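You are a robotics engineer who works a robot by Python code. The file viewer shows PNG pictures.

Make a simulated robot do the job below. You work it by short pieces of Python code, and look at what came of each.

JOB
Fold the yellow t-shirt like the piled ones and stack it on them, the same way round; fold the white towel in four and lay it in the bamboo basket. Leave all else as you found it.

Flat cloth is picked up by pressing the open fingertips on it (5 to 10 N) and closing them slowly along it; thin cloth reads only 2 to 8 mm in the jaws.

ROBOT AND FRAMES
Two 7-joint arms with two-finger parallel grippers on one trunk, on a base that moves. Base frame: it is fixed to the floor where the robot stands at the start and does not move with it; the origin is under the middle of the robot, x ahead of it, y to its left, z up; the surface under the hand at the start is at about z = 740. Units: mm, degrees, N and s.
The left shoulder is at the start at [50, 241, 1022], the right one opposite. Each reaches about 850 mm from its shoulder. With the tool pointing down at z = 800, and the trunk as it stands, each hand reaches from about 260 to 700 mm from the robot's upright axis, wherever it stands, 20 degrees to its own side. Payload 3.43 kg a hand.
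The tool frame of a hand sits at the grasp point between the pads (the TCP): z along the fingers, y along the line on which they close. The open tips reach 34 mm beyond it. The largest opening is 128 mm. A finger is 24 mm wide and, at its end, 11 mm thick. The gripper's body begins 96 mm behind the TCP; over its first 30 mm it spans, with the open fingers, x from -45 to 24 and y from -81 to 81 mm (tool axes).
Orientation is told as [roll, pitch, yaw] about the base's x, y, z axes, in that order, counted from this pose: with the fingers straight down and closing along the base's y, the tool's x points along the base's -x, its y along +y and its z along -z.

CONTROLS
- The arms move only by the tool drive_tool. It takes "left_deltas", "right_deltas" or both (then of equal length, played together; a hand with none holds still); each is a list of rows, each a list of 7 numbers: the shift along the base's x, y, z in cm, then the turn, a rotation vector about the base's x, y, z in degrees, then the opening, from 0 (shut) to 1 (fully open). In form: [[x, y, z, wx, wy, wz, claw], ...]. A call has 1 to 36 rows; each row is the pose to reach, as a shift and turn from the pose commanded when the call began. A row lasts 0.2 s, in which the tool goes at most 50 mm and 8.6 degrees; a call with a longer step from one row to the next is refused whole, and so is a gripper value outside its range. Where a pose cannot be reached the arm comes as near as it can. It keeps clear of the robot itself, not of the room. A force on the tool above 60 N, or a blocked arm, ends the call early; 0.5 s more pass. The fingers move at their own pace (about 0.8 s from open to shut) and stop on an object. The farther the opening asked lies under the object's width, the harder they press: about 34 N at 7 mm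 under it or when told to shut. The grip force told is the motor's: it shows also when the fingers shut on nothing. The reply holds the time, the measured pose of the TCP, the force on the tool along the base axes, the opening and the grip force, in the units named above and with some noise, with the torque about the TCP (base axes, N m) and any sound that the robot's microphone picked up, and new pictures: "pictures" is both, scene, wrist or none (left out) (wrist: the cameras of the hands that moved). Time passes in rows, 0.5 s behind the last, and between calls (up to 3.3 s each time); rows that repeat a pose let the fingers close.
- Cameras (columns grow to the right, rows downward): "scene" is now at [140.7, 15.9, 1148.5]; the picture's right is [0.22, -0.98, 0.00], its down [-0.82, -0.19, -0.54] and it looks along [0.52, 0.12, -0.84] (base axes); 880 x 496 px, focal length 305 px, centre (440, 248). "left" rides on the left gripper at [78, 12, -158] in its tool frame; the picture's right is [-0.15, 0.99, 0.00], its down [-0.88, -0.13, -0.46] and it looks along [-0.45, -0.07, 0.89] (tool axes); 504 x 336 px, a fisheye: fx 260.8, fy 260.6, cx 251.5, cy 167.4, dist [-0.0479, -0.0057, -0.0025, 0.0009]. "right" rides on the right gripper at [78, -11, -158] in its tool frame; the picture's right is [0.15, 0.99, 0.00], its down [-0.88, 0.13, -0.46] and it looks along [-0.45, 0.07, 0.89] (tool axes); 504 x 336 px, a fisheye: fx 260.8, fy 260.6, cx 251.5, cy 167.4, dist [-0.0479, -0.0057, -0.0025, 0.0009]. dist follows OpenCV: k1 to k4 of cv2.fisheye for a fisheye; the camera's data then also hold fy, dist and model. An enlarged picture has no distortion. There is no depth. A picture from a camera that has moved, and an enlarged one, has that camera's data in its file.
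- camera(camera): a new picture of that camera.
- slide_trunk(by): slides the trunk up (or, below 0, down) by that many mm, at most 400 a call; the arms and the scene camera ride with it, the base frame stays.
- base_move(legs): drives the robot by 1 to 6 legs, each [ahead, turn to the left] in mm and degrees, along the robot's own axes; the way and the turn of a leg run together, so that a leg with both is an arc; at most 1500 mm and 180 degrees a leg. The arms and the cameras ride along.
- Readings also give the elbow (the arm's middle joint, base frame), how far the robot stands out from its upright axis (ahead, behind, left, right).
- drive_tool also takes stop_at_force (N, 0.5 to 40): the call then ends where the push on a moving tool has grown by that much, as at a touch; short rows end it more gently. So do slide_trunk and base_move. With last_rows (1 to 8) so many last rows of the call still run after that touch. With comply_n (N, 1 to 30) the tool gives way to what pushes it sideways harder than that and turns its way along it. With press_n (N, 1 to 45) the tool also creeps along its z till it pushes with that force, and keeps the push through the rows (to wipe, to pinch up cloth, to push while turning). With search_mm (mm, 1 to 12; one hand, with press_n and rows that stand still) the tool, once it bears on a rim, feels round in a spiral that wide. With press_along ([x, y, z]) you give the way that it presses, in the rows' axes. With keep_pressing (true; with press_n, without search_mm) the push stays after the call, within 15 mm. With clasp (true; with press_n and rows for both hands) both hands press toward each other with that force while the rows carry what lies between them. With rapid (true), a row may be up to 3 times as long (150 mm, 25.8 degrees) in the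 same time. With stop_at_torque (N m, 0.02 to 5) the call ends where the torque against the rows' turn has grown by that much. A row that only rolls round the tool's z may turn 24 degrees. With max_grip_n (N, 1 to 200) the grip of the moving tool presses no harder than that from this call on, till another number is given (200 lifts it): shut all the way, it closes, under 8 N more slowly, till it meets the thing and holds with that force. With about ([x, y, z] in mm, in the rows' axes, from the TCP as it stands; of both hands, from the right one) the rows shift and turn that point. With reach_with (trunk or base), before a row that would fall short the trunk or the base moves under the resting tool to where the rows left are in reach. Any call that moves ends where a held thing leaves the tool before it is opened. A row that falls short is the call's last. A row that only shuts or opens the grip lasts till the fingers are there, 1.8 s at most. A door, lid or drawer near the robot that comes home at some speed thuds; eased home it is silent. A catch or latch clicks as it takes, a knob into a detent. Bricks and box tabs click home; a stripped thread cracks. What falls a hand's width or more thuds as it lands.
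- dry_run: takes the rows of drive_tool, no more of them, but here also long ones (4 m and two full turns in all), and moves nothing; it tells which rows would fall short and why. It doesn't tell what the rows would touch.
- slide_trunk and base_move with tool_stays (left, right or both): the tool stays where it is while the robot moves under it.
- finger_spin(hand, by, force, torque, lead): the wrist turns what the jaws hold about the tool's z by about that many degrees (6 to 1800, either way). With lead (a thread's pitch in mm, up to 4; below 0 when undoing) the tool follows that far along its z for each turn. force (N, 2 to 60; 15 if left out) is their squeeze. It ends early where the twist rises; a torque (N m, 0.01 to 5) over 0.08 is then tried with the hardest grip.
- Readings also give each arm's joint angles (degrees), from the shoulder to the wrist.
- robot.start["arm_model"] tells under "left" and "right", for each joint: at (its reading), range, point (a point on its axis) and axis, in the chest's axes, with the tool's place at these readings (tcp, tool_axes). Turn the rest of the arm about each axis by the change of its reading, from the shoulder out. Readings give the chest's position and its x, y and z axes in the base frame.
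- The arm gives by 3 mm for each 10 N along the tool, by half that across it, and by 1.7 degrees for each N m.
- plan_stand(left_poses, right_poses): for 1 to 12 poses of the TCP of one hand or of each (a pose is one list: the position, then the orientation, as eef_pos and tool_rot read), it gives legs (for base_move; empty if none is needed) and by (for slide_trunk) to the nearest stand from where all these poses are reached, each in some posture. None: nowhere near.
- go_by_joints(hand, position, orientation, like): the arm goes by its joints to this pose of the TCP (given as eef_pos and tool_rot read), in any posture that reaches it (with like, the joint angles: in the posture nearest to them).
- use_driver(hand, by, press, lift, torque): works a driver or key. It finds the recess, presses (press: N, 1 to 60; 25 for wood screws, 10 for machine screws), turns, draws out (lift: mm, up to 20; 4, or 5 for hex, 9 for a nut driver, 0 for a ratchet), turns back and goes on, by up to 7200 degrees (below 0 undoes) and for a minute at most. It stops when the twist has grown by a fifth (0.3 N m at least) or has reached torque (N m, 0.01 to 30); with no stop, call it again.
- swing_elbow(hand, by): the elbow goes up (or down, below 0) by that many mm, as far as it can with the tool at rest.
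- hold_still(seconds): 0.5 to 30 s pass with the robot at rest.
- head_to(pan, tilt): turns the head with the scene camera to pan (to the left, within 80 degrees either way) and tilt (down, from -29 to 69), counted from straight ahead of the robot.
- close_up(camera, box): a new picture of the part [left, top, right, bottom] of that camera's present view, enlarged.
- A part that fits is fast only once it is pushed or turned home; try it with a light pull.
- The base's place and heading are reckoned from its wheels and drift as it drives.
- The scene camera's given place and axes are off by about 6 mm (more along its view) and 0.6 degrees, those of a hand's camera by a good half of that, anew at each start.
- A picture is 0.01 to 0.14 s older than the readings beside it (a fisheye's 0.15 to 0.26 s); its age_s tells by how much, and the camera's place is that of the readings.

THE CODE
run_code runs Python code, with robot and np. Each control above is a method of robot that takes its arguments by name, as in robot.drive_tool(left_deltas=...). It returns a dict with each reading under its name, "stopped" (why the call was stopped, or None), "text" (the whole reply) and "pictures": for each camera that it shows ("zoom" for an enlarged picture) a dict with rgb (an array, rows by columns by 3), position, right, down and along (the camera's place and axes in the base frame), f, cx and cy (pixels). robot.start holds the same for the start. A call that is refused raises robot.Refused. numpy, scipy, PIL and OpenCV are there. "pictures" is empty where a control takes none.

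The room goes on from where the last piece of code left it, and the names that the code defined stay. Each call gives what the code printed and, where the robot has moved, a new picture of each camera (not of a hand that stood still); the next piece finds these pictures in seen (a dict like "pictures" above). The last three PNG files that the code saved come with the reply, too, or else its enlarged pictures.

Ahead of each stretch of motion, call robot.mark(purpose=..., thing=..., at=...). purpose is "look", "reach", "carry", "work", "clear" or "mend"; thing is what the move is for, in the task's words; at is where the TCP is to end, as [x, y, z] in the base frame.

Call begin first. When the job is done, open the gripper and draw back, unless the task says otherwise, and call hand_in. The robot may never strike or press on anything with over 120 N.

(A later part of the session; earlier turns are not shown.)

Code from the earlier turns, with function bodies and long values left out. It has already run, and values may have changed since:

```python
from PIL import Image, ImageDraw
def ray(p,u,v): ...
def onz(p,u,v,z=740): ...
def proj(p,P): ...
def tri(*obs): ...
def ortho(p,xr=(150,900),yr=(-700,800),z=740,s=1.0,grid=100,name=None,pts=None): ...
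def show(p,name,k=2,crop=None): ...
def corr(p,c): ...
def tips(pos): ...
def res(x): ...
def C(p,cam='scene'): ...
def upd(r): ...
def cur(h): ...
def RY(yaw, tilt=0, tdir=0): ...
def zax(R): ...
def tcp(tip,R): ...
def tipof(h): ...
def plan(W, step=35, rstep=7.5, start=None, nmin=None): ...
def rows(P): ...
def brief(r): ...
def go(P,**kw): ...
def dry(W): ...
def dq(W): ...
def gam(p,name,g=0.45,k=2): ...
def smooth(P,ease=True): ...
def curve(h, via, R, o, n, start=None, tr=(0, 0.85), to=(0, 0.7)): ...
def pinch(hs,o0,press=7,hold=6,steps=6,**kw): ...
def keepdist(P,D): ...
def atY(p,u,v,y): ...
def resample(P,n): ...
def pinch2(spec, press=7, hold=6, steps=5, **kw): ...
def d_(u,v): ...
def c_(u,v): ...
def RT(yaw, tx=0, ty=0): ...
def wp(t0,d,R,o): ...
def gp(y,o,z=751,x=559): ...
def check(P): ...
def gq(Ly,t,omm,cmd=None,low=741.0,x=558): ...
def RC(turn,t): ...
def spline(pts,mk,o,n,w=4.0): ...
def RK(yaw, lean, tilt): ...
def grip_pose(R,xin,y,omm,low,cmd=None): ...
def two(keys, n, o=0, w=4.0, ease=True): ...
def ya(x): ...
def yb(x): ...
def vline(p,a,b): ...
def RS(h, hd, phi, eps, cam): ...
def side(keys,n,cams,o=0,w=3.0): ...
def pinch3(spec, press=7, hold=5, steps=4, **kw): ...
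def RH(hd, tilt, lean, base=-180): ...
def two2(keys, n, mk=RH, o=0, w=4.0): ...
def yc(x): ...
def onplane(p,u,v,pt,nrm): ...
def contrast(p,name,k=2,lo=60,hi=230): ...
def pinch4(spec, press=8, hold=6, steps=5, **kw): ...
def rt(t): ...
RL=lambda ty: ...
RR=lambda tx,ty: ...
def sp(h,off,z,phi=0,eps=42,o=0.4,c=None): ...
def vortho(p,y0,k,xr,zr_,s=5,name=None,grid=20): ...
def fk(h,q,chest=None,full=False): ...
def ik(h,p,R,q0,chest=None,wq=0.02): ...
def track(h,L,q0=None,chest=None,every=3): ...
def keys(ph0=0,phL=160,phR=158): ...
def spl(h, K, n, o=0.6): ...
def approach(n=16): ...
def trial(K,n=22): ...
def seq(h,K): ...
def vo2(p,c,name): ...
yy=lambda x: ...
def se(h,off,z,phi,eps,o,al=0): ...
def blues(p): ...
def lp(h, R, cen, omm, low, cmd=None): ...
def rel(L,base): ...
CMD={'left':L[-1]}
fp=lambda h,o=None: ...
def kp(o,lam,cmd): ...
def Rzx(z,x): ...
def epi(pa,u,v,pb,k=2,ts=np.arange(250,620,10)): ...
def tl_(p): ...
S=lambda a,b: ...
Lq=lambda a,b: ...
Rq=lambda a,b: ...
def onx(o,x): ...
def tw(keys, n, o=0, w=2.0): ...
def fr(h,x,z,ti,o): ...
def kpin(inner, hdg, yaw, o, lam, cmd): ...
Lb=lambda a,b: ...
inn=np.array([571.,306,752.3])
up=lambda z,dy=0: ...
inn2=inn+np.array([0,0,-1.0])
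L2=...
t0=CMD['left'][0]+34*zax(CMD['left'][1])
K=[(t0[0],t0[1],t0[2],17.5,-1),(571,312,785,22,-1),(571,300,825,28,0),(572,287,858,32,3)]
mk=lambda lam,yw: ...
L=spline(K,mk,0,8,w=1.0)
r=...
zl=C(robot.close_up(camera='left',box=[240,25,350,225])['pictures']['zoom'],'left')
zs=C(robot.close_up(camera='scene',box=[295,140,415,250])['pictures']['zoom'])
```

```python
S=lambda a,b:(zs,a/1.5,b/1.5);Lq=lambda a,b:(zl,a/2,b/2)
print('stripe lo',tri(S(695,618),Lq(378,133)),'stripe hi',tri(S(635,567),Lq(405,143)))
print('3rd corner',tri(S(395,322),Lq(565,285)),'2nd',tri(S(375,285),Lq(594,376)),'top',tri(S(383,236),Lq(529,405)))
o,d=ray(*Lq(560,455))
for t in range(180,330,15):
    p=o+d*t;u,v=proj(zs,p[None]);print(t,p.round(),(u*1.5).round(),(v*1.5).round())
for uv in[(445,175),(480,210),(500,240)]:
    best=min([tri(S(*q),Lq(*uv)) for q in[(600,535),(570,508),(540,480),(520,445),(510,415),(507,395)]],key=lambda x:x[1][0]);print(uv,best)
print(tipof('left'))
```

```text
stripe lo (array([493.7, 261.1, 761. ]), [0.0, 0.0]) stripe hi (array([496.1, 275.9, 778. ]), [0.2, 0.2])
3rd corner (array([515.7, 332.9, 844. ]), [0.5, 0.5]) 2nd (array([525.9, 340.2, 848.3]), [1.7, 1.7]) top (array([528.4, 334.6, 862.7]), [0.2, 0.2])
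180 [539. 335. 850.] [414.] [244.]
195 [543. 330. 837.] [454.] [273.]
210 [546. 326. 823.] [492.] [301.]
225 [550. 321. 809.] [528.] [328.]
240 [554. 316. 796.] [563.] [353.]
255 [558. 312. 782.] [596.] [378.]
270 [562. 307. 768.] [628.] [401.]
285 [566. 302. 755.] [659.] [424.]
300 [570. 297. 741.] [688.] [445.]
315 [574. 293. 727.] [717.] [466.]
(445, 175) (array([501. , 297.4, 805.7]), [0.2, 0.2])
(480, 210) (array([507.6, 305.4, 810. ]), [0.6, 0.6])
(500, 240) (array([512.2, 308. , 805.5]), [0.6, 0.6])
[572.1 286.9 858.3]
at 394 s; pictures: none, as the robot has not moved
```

```python
zl0=zl
p0,R0_,_=CMD['left']
L=[(p0+np.array([0,-8,25.])*f_,R0_,0) for f_ in(0.3,0.7,1)]
r=upd(robot.drive_tool(left_deltas=rel(L,CMD['left'])));brief(r);CMD['left']=L[-1]
zl=C(robot.close_up(camera='left',box=[240,25,350,225])['pictures']['zoom'],'left');Image.fromarray((255*(zl['rgb']/255.)**0.6).astype(np.uint8)).resize((1008,1008),Image.BICUBIC).save('z1.png')
zs=C(robot.close_up(camera='scene',box=[285,120,425,250])['pictures']['zoom']);Image.fromarray((255*(zs['rgb']/255.)**0.8).astype(np.uint8)).resize((1320,744),Image.BICUBIC).save('z2.png')
```

```text
stopped: None t 394.5
left [571.3, 296.8, 912.4] [-31.9, 0.1, 2.7] F [-2.5, 3.3, 0.8] open 13.1 grip 29.7 elbow [279.0, 495.0, 1063.0] q [72.5, 58.0, -62.6, 79.4, 108.2, -88.3, 23.1]
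right [423.1, -324.4, 930.3] [11.8, 24.7, -90.2] F [2.2, 0.6, 2.5] open 20.9 grip 0.0 elbow [107.0, -552.0, 1097.0] q [126.9, 94.1, -118.7, 123.3, -72.7, 75.3, -58.1]
left joints allow a turn about the tool's z of: [190.0, -150.0] | robot x, y, heading: [55.5, 0.5, 0.0] | chest position: [55.0, 0.1, 1107.6] | stops so far: 1
at 395 s; pictures: scene, left, z1.png, z2.png
```

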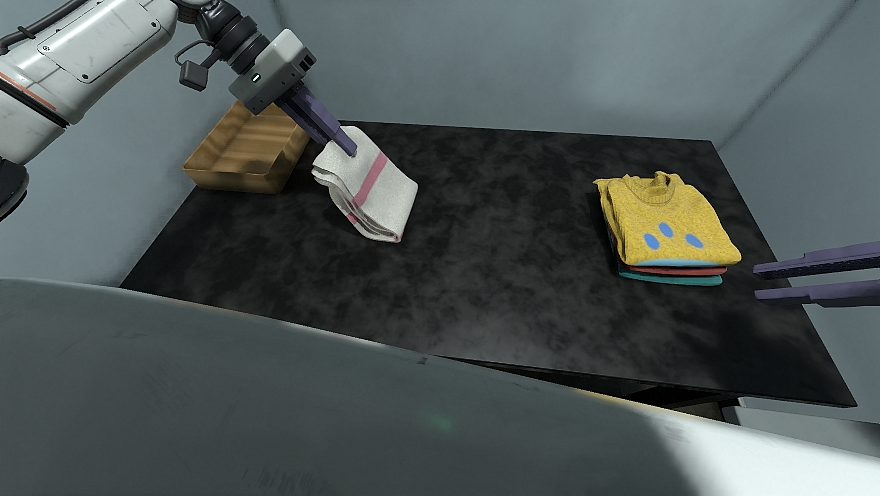

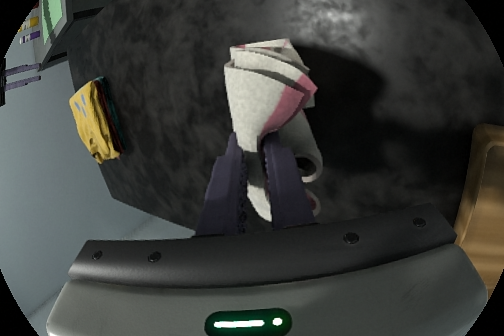

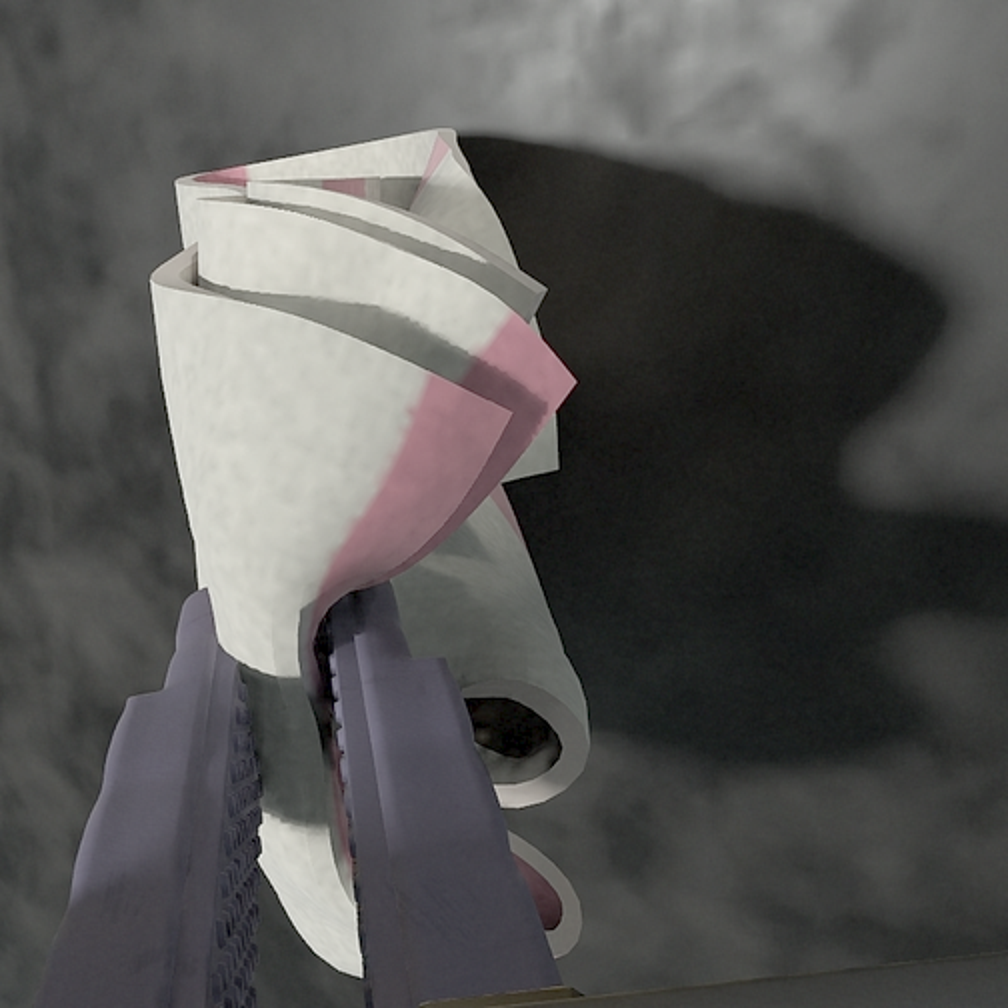

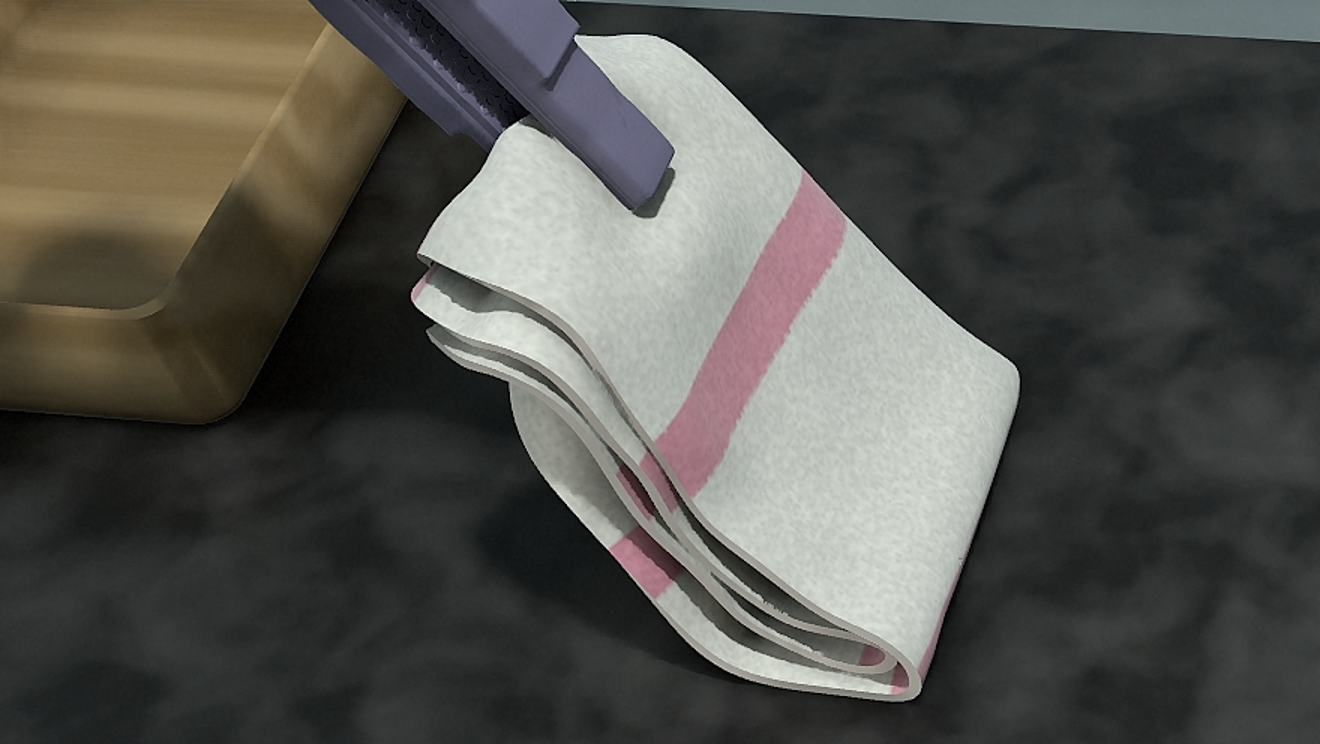

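```python
t0=CMD['left'][0]+34*zax(CMD['left'][1])
K=[(t0[0],t0[1],t0[2],32,3),(574,284,935,33,8),(592,335,985,36,28),(650,455,1003,40,62),(712,570,995,44,90),(728,595,975,45,95)]
L=spline(K,mk,0,24,w=1.5)
if check({'left':L}):
    print(dq({'left':L+spline([K[-1],(728,595,900,45,95),(690,592,830,36,95),(645,588,768,20,95)],mk,0,10)}))
    r=upd(robot.drive_tool(left_deltas=rel(L,CMD['left'])));brief(r);CMD['left']=L[-1]
    zs=C(robot.close_up(camera='scene',box=[150,10,360,210])['pictures']['zoom']);Image.fromarray(zs['rgb']).save('z2.png')
    pl=C(robot.camera(camera='left')['pictures']['left'],'left');show(pl,'l.png',2)
```

```text
left 24 max step 20.9 max turn 6.1
every row is in reach
every row is in reach
stopped: None t 399.7
left [704.3, 593.3, 999.1] [-44.8, -0.3, 95.1] F [-5.2, 1.9, 0.4] open 12.5 grip 27.8 elbow [254.0, 514.0, 1095.0] q [82.0, 64.6, -63.2, 58.4, 79.2, -60.0, 85.9]
right [423.1, -324.4, 930.4] [11.9, 24.6, -90.2] F [2.1, 0.5, 2.3] open 20.9 grip 0.1 elbow [107.0, -552.0, 1096.0] q [127.0, 94.1, -118.6, 123.2, -72.6, 75.5, -58.0]
left joints allow a turn about the tool's z of: [250.0, -80.0] | robot x, y, heading: [55.5, 0.5, 0.0] | chest position: [55.0, 0.1, 1106.5] | stops so far: 1
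at 400 s; pictures: scene, left, z2.png, l.png
```

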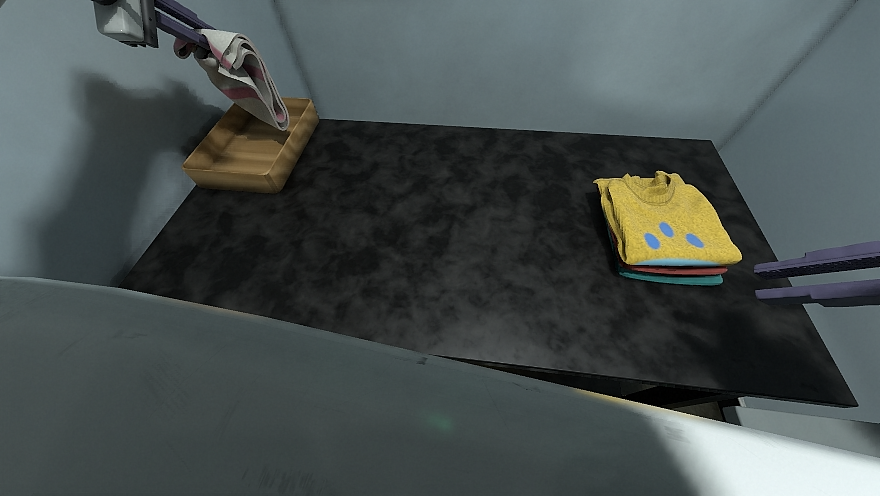

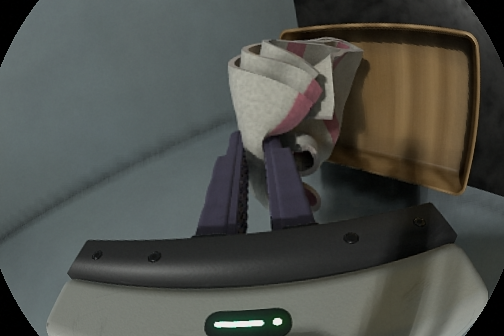

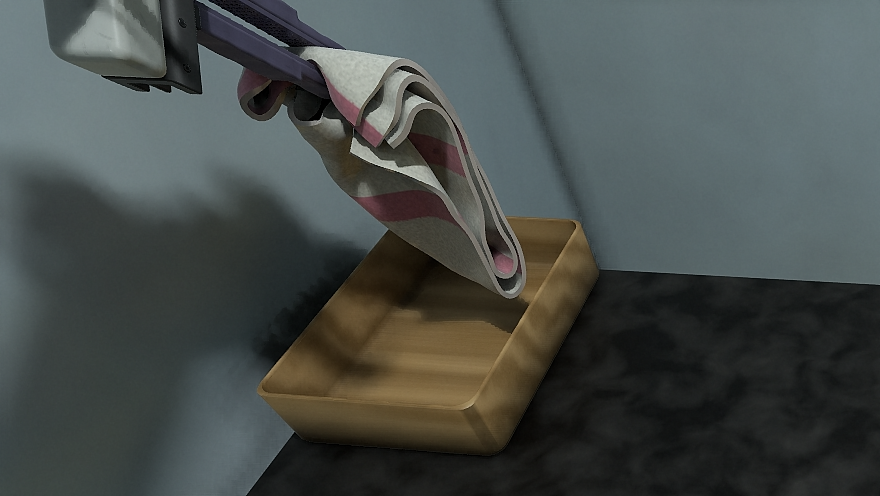

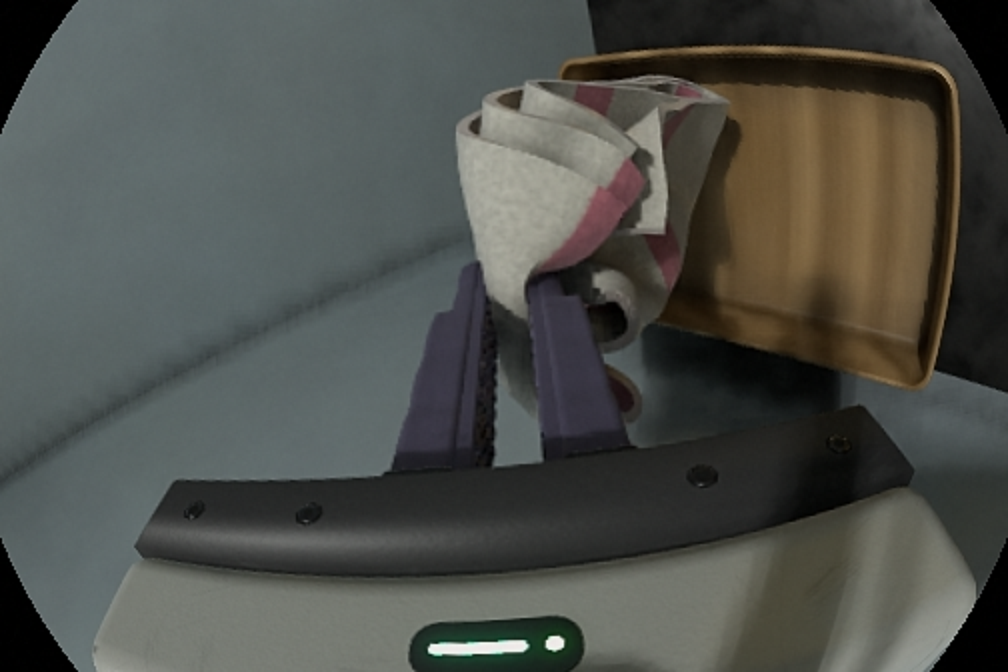

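```python
zs=C(robot.close_up(camera='scene',box=[150,10,360,210])['pictures']['zoom'])
zl=C(robot.close_up(camera='left',box=[270,10,490,205])['pictures']['zoom'],'left');Image.fromarray((255*(zl['rgb']/255.)**0.8).astype(np.uint8)).resize((1008,1008),Image.BICUBIC).save('z1.png')
Image.fromarray(zs['rgb']).resize((1320,744),Image.BICUBIC).save('z2.png')
pl=C(robot.camera(camera='left')['pictures']['left'],'left')
print('F2 right',tri((zs,510,297),(pl,364,50)))
print('rim nr',tri((zs,470,408),(pl,476,35)),'nl',tri((zs,260,392),(pl,462,192)),'fr',tri((zs,579,221),(pl,282,33)))
ortho(pl,xr=(520,880),yr=(450,740),z=799,s=2.5,grid=50,name='ol.png')
```

```text
F2 right (array([712.6, 531.5, 791.2]), [3.2, 3.2])
rim nr (array([565.7, 484.4, 798.2]), [1.3, 1.3]) nl (array([547.3, 672.8, 799. ]), [1.1, 1.1]) fr (array([835.8, 515.3, 795.7]), [1.6, 1.6])
at 401 s; pictures: z1.png, z2.png, ol.png
```

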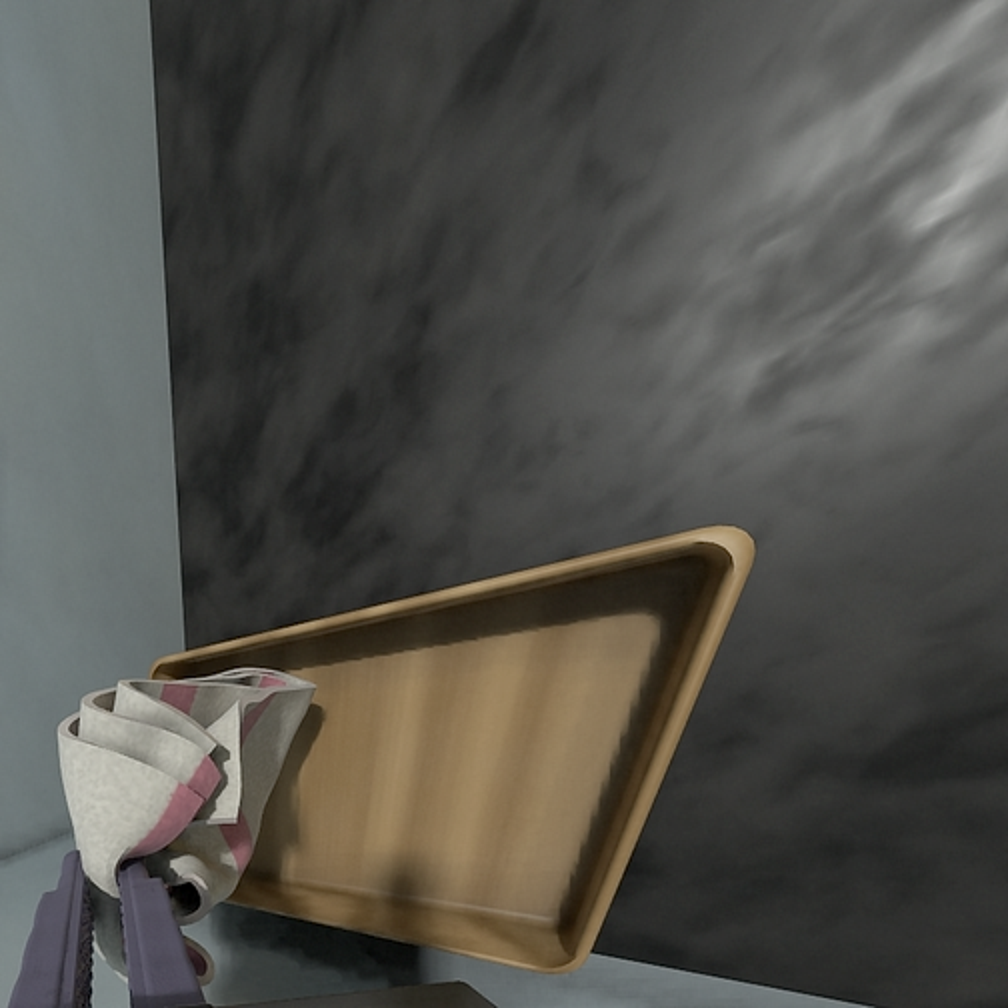

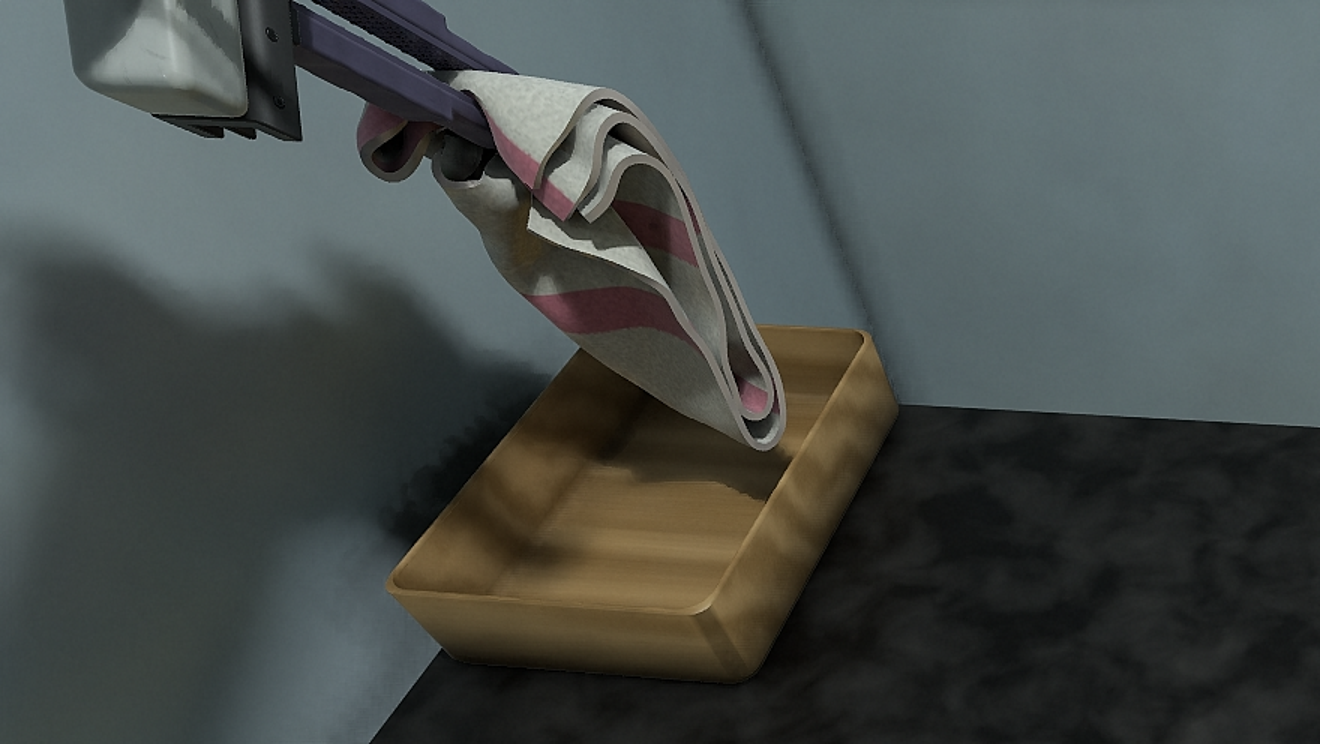

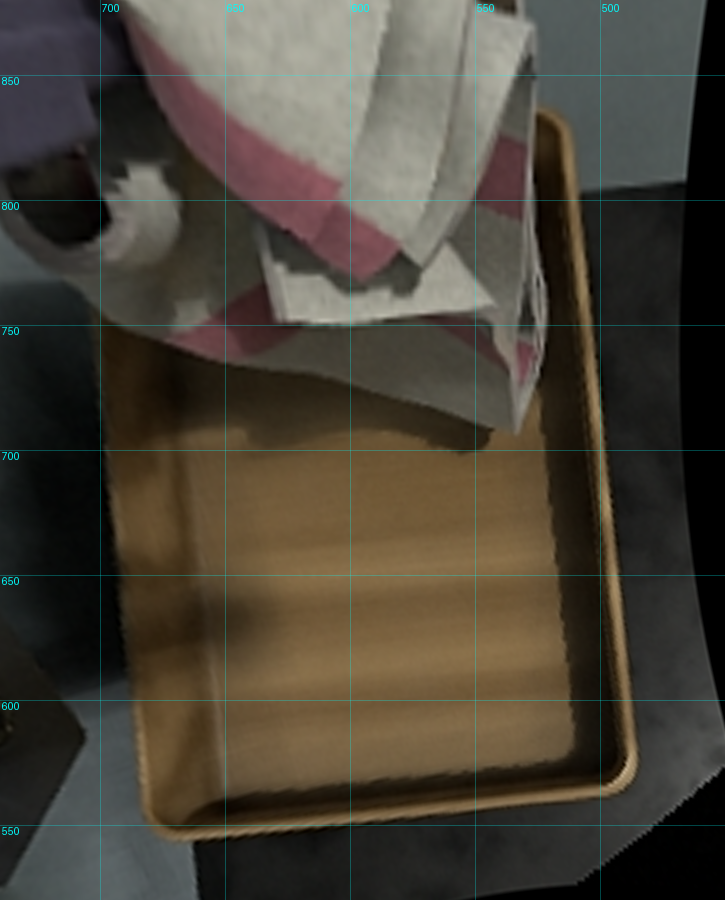

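```python
S=lambda a,b:(zs,a/1.5,b/1.5);Lq=lambda a,b:(zl,a/2,b/2)
print('4th corner',tri(S(530,228),Lq(237,822)),'bend',tri(S(662,285),Lq(243,703)))
print('3rd',tri(S(590,220),Lq(217,752)),'2nd',tri(S(565,219),Lq(222,775)),'top',tri(S(538,188),Lq(205,800)))
print('F2 right',tri(S(762,448),Lq(315,686)))
print('tips',tipof('left'))
def pln(p,a,b):
    o,d1=ray(p,*a);_,d2=ray(p,*b);n=np.cross(d1,d2);return n/np.linalg.norm(n),o
n1,o1=pln(zs,(745/1.5,5/1.5),(870/1.5,320/1.5));n2,o2=pln(pl,(20,230),(225,122))
for z in(800,1000):
    print('room corner',np.linalg.solve(np.array([n1[:2],n2[:2]]),np.array([n1@o1-n1[2]*z,n2@o2-n2[2]*z])).round())
```

```text
4th corner (array([680.3, 572.4, 939. ]), [2.0, 2.0]) bend (array([701.5, 530.8, 901.5]), [1.7, 1.7])
3rd (array([691.9, 544.5, 939.3]), [2.0, 2.0]) 2nd (array([686.5, 553. , 942.3]), [1.3, 1.3]) top (array([686. , 559. , 956.6]), [2.1, 2.1])
F2 right (array([712.2, 533.7, 789.7]), [2.6, 2.6])
tips [728.2 595.6 975. ]
room corner [1217.  797.]
room corner [1222.  802.]
at 401 s; pictures: none, as the robot has not moved
```

```python
yb_=lambda x:592+(x-691)*0.087
t0=CMD['left'][0]+34*zax(CMD['left'][1])
K=[(t0[0],t0[1],t0[2],45,95),(775,yb_(775)-6,968,54,95),(806,yb_(806)-8,938,60,95),(792,yb_(792)-7,908,56,95),(755,yb_(755)-5,876,47,95),(712,yb_(712)-3,836,36,95),(674,yb_(674)-1,795,26,95),(653,yb_(653),770,20,95)]
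L=spline(K,mk,0,26,w=1.5)
if check({'left':L}):
    robot.mark(purpose='carry',thing='white towel',at=[float(v) for v in L[-1][0]])
    r=upd(robot.drive_tool(left_deltas=rel(L,CMD['left'])));brief(r);CMD['left']=L[-1]
    zs=C(robot.close_up(camera='scene',box=[170,80,340,205])['pictures']['zoom']);Image.fromarray(zs['rgb']).save('z2.png')
    pl=C(robot.camera(camera='left')['pictures']['left'],'left');show(pl,'l.png',2)
    ortho(pl,xr=(520,880),yr=(450,740),z=760,s=2.5,grid=50,name='ol.png')
```

```text
left 26 max step 15.4 max turn 2.9
every row is in reach
stopped: None t 407.1
left [641.6, 587.0, 802.3] [-20.0, -0.1, 94.8] F [-1.8, 3.2, 2.7] open 11.8 grip 24.9 elbow [274.0, 496.0, 1049.0] q [68.3, 58.4, -66.6, 47.6, 81.5, -66.1, 81.4]
right [423.1, -324.4, 930.3] [11.8, 24.7, -90.2] F [2.2, 0.8, 2.6] open 20.9 grip 0.1 elbow [107.0, -552.0, 1097.0] q [126.9, 94.1, -118.7, 123.3, -72.7, 75.3, -58.1]
left joints allow a turn about the tool's z of: [250.0, -90.0] | robot x, y, heading: [55.5, 0.5, 0.0] | chest position: [55.0, 0.1, 1107.7] | stops so far: 1
at 407 s; pictures: scene, left, z2.png, l.png, ol.png
```

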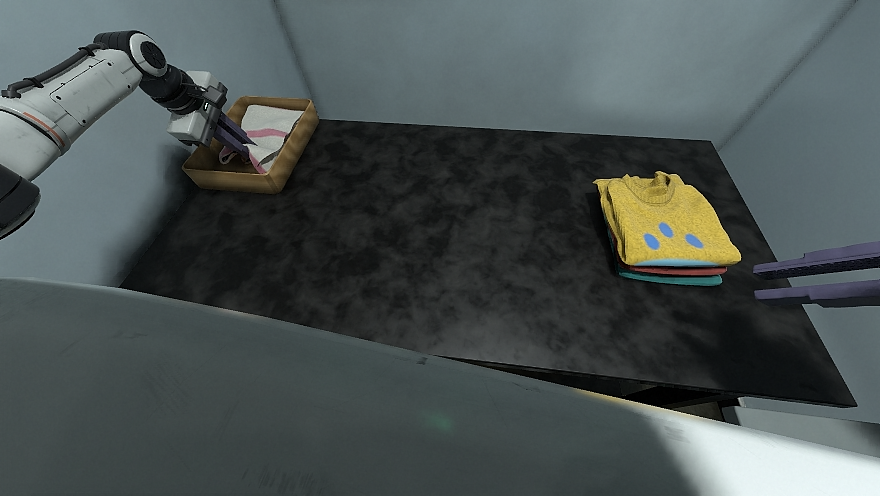

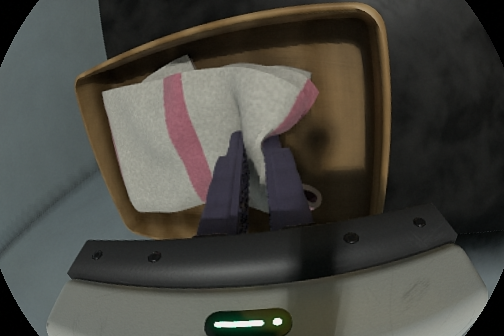

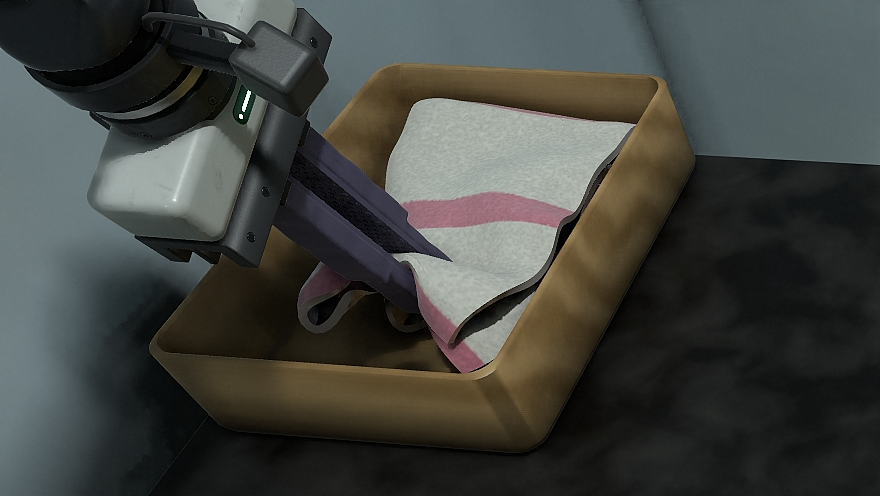

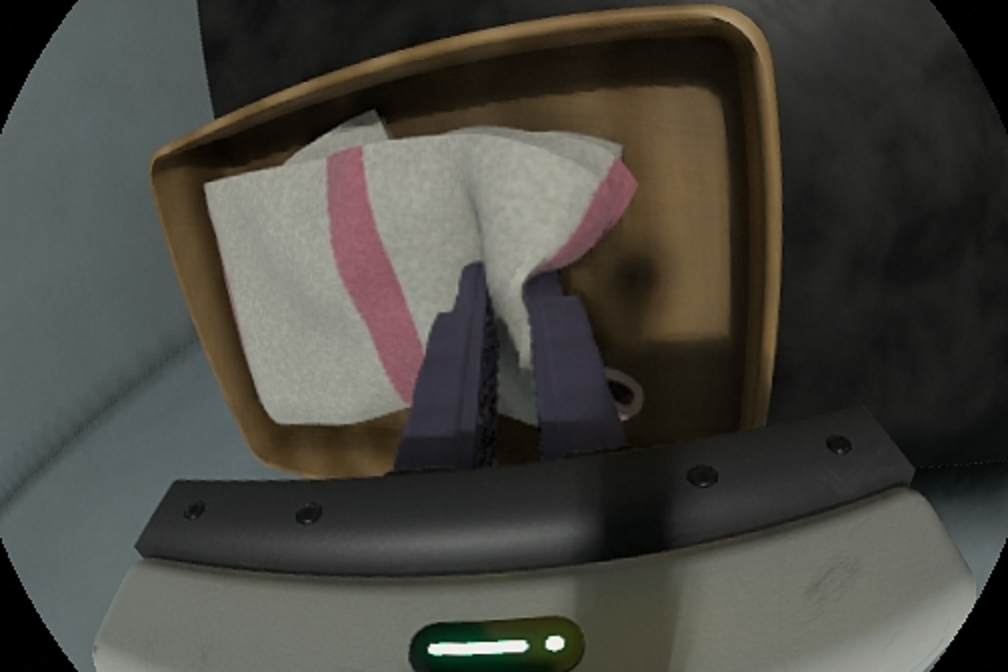

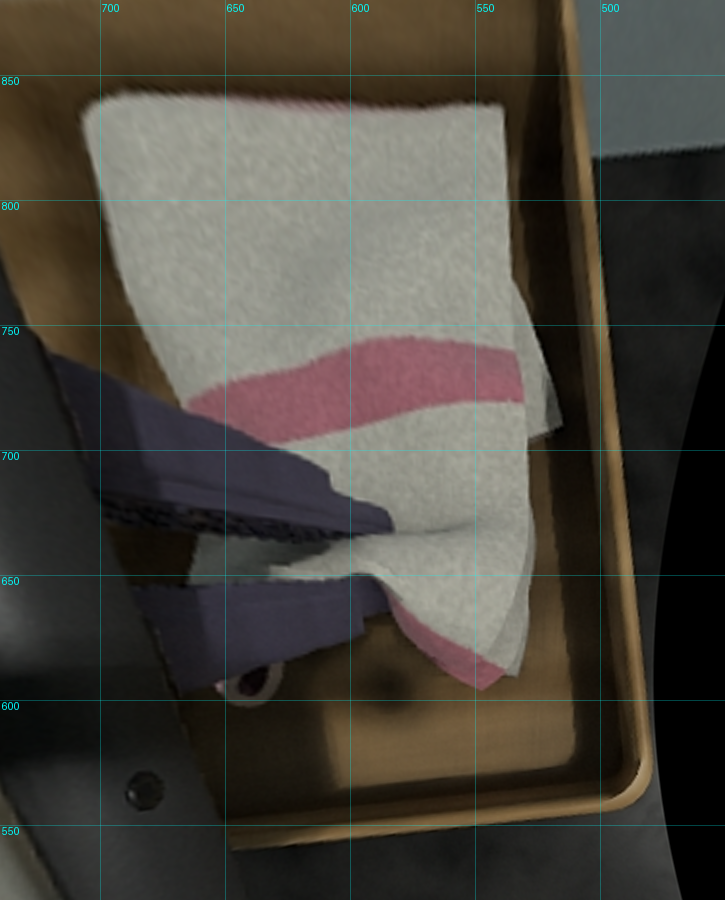

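```python
t0=CMD['left'][0]+34*zax(CMD['left'][1])
mk2=lambda lam,yw,td:RY(yw,lam,td)
K=[(t0[0],t0[1],t0[2],20,95,5),(680,591,820,27,95,5),(700,592,890,32,95,5),(690,585,960,30,93,8),(650,565,1005,22,75,15),(622,548,1012,16,20,25),(635,556,1012,19,-45,22),(690,580,1003,34,-80,14),(740,595,985,48,-85,12)]
L=spline(K,mk2,0,36,w=2.0)
P={'left':L}
ok=check(P)
for i in range(0,36,3):
    p,R,o=L[i];cam=p+R.apply([-100,12,158]);print(i,(p+34*zax(R)).round(),cam.round())
print(C(robot.camera(camera='left')['pictures']['left'],'left')['position'],cur('left')[0]+cur('left')[1].apply([-78,12,158]))
```

```text
left 36 max step 24.8 max turn 11.7
left hand would fall short: row 35, 36 (row 35: the arm is stretched; short by 9.0 mm and 227.0 degrees; another posture of the arm reaches the last pose; with reach_with the robot looks for a place from which the rows are in reach)
0 [659. 589. 779.] [586. 483. 953.]
3 [677. 591. 813.] [590. 483. 980.]
6 [694. 592. 858.] [ 595.  483. 1017.]
9 [699. 591. 913.] [ 597.  481. 1069.]
12 [685. 582. 970.] [ 587.  468. 1126.]
15 [ 645.  562. 1006.] [ 539.  454. 1161.]
18 [ 626.  550. 1011.] [ 493.  478. 1166.]
21 [ 623.  548. 1012.] [ 477.  531. 1171.]
24 [ 629.  552. 1012.] [ 494.  585. 1178.]
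27 [ 642.  560. 1011.] [ 531.  624. 1186.]
30 [ 683.  577. 1005.] [ 573.  651. 1176.]
33 [719. 589. 994.] [ 589.  661. 1152.]
[585.9 506.3 945.4] [583.1 503.6 946.5]
at 407 s; pictures: scene
```

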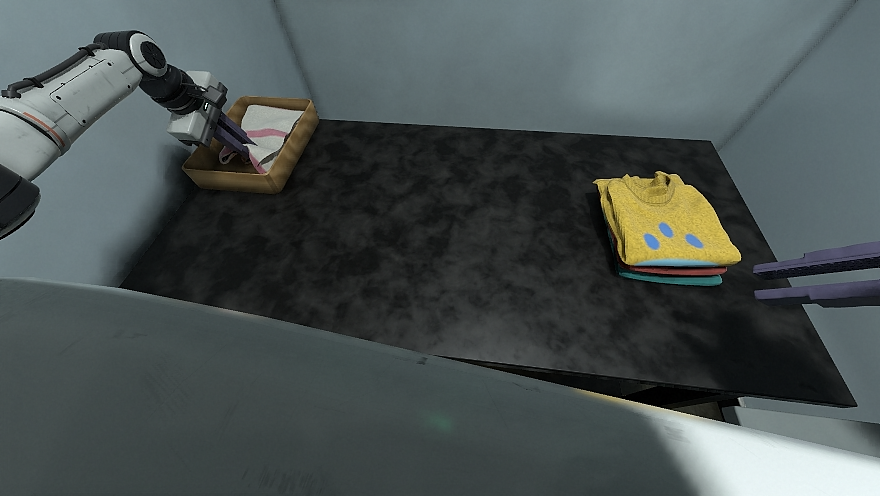

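```python
K1=K[:4]+[(648,563,1006,22,70,15)]
L=spline(K1,mk2,0,17,w=2.0)
if check({'left':L}):
    robot.mark(purpose='mend',thing='white towel',at=[700.,590.,1010.])
    r=upd(robot.drive_tool(left_deltas=rel(L,CMD['left'])));brief(r);CMD['left']=L[-1]
    zs=C(robot.close_up(camera='scene',box=[130,0,340,200])['pictures']['zoom']);Image.fromarray(zs['rgb']).save('z2.png')
    K2=[K1[-1],(624,548,1012,16,15,25),(638,557,1012,20,-48,22),(700,582,1003,38,-81,14),(770,598,975,56,-85,12)]
    L=spline(K2,mk2,0,28,w=3.0);ok=check({'left':L})
```

```text
left 17 max step 20.1 max turn 6.2
every row is in reach
stopped: None t 411.1
left [635.9, 559.1, 1037.3] [-18.4, -12.3, 71.8] F [-2.8, 1.6, -0.1] open 11.6 grip 23.9 elbow [278.0, 498.0, 1135.0] q [96.6, 59.1, -68.3, 57.1, 73.5, -93.0, 64.7]
right [423.1, -324.4, 930.4] [11.8, 24.6, -90.2] F [2.0, 0.8, 2.2] open 20.9 grip 0.2 elbow [107.0, -552.0, 1097.0] q [126.9, 94.1, -118.7, 123.3, -72.6, 75.4, -58.1]
left joints allow a turn about the tool's z of: [230.0, -110.0] | robot x, y, heading: [55.5, 0.5, 0.0] | chest position: [55.0, 0.1, 1107.5] | stops so far: 1
left 28 max step 15.4 max turn 8.3
every row is in reach
at 412 s; pictures: scene, left, z2.png
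```

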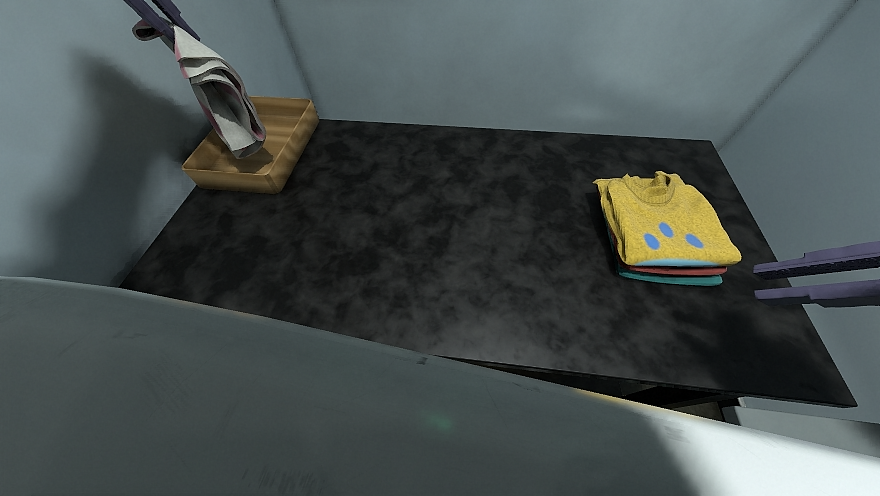

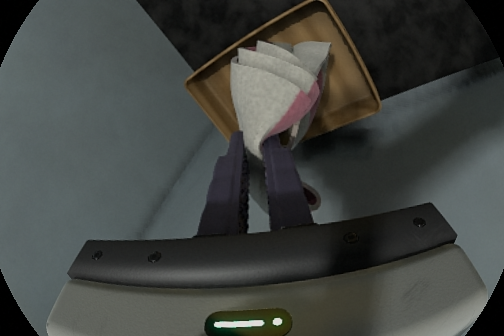

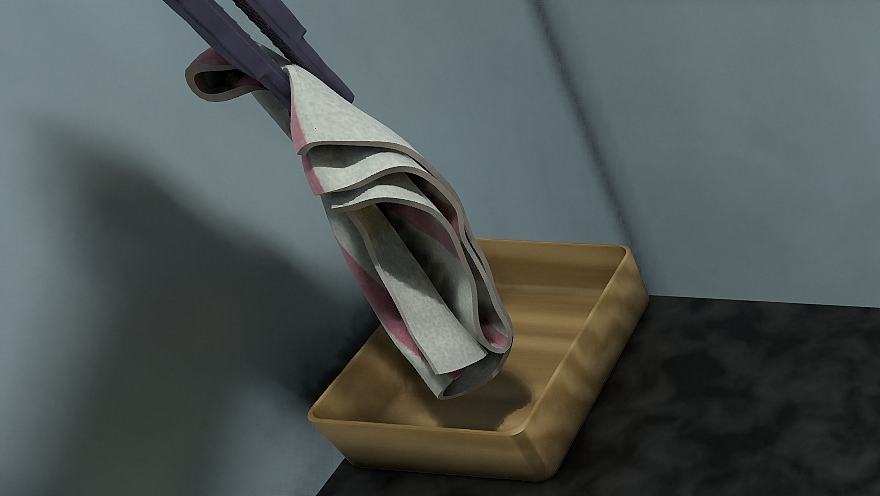

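```python
zs=C(robot.close_up(camera='scene',box=[160,30,290,170])['pictures']['zoom']);Image.fromarray((255*(zs['rgb']/255.)**0.65).astype(np.uint8)).resize((1760,992),Image.BICUBIC).crop((300,0,1460,992)).save('z2.png')
zl=C(robot.close_up(camera='left',box=[210,25,360,220])['pictures']['zoom'],'left');Image.fromarray((255*(zl['rgb']/255.)**0.65).astype(np.uint8)).resize((1008,1008),Image.BICUBIC).save('z1.png')
pr=C(robot.camera(camera='right')['pictures']['right'],'right');print(proj(pr,np.array([[640,560,900.]])))
```

```text
(array([335.]), array([-132.7]))
at 415 s; pictures: z2.png, z1.png
```

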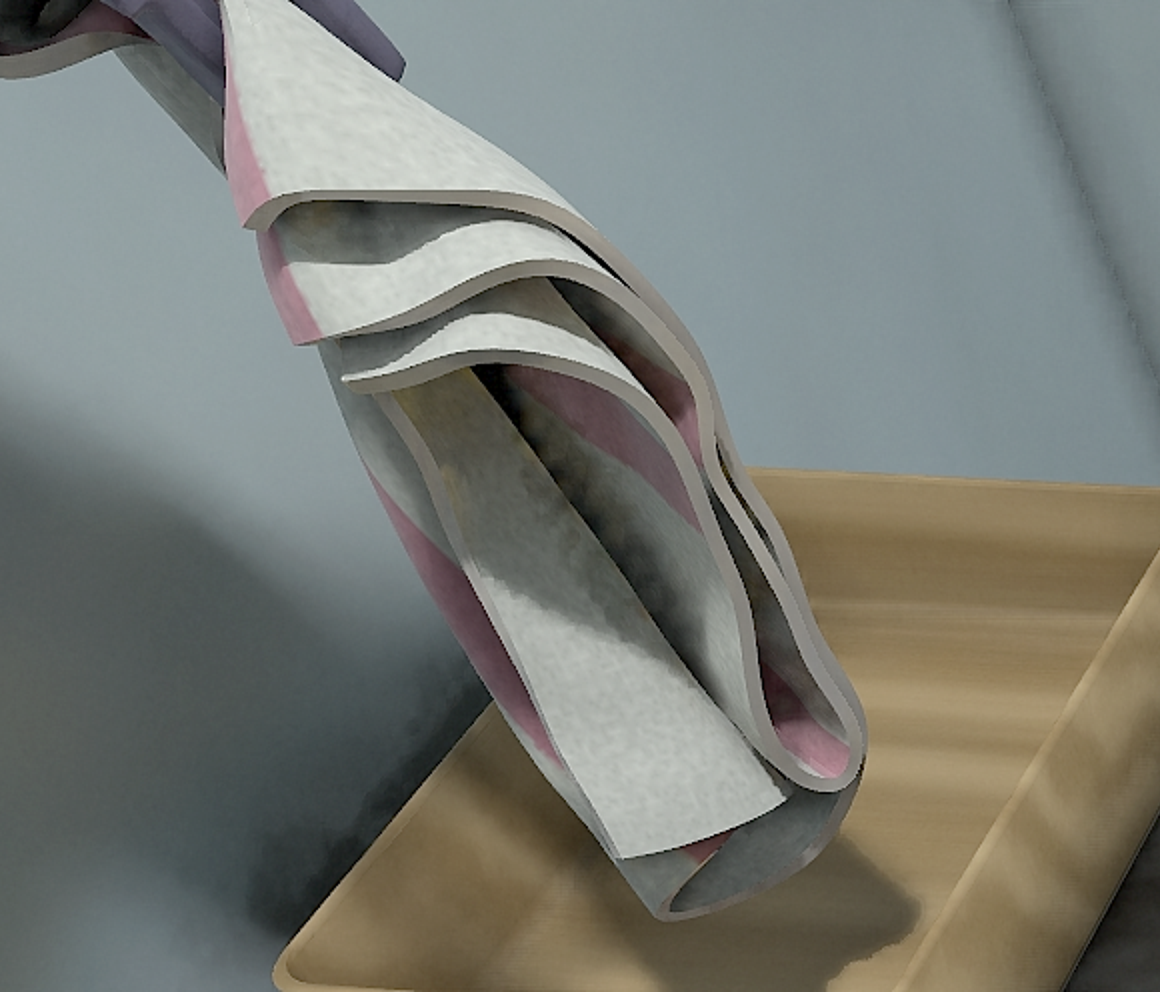

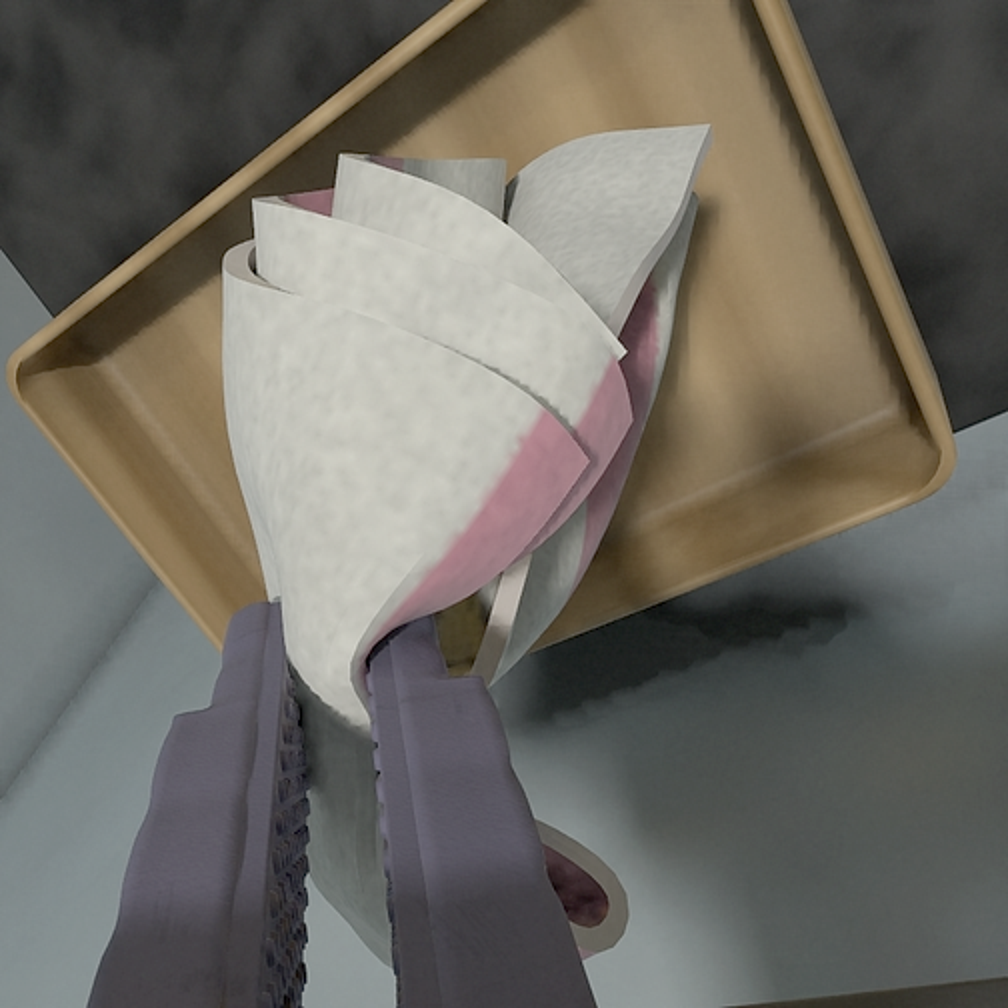

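```python
r=upd(robot.drive_tool(left_deltas=rel(L,CMD['left'])));brief(r);CMD['left']=L[-1]
zs=C(robot.close_up(camera='scene',box=[170,10,370,200])['pictures']['zoom']);Image.fromarray((255*(zs['rgb']/255.)**0.75).astype(np.uint8)).resize((1320,744),Image.BICUBIC).save('z2.png')
pl=C(robot.camera(camera='left')['pictures']['left'],'left');show(pl,'l.png',2)
```

```text
stopped: None t 421.5
left [742.1, 592.3, 993.9] [55.6, 6.0, -81.9] F [-4.0, 0.4, 1.6] open 8.7 grip 33.3 elbow [254.0, 513.0, 1096.0] q [83.9, 64.7, -75.9, 62.0, 72.6, -41.3, -84.0]
right [423.1, -324.3, 930.2] [11.8, 24.6, -90.2] F [2.5, 0.9, 2.4] open 20.9 grip 0.0 elbow [107.0, -552.0, 1096.0] q [127.0, 94.1, -118.6, 123.3, -72.6, 75.5, -58.0]
left joints allow a turn about the tool's z of: [90.0, -260.0] | robot x, y, heading: [55.5, 0.5, 0.0] | chest position: [55.1, 0.2, 1106.7] | stops so far: 1
at 422 s; pictures: scene, left, z2.png, l.png
```

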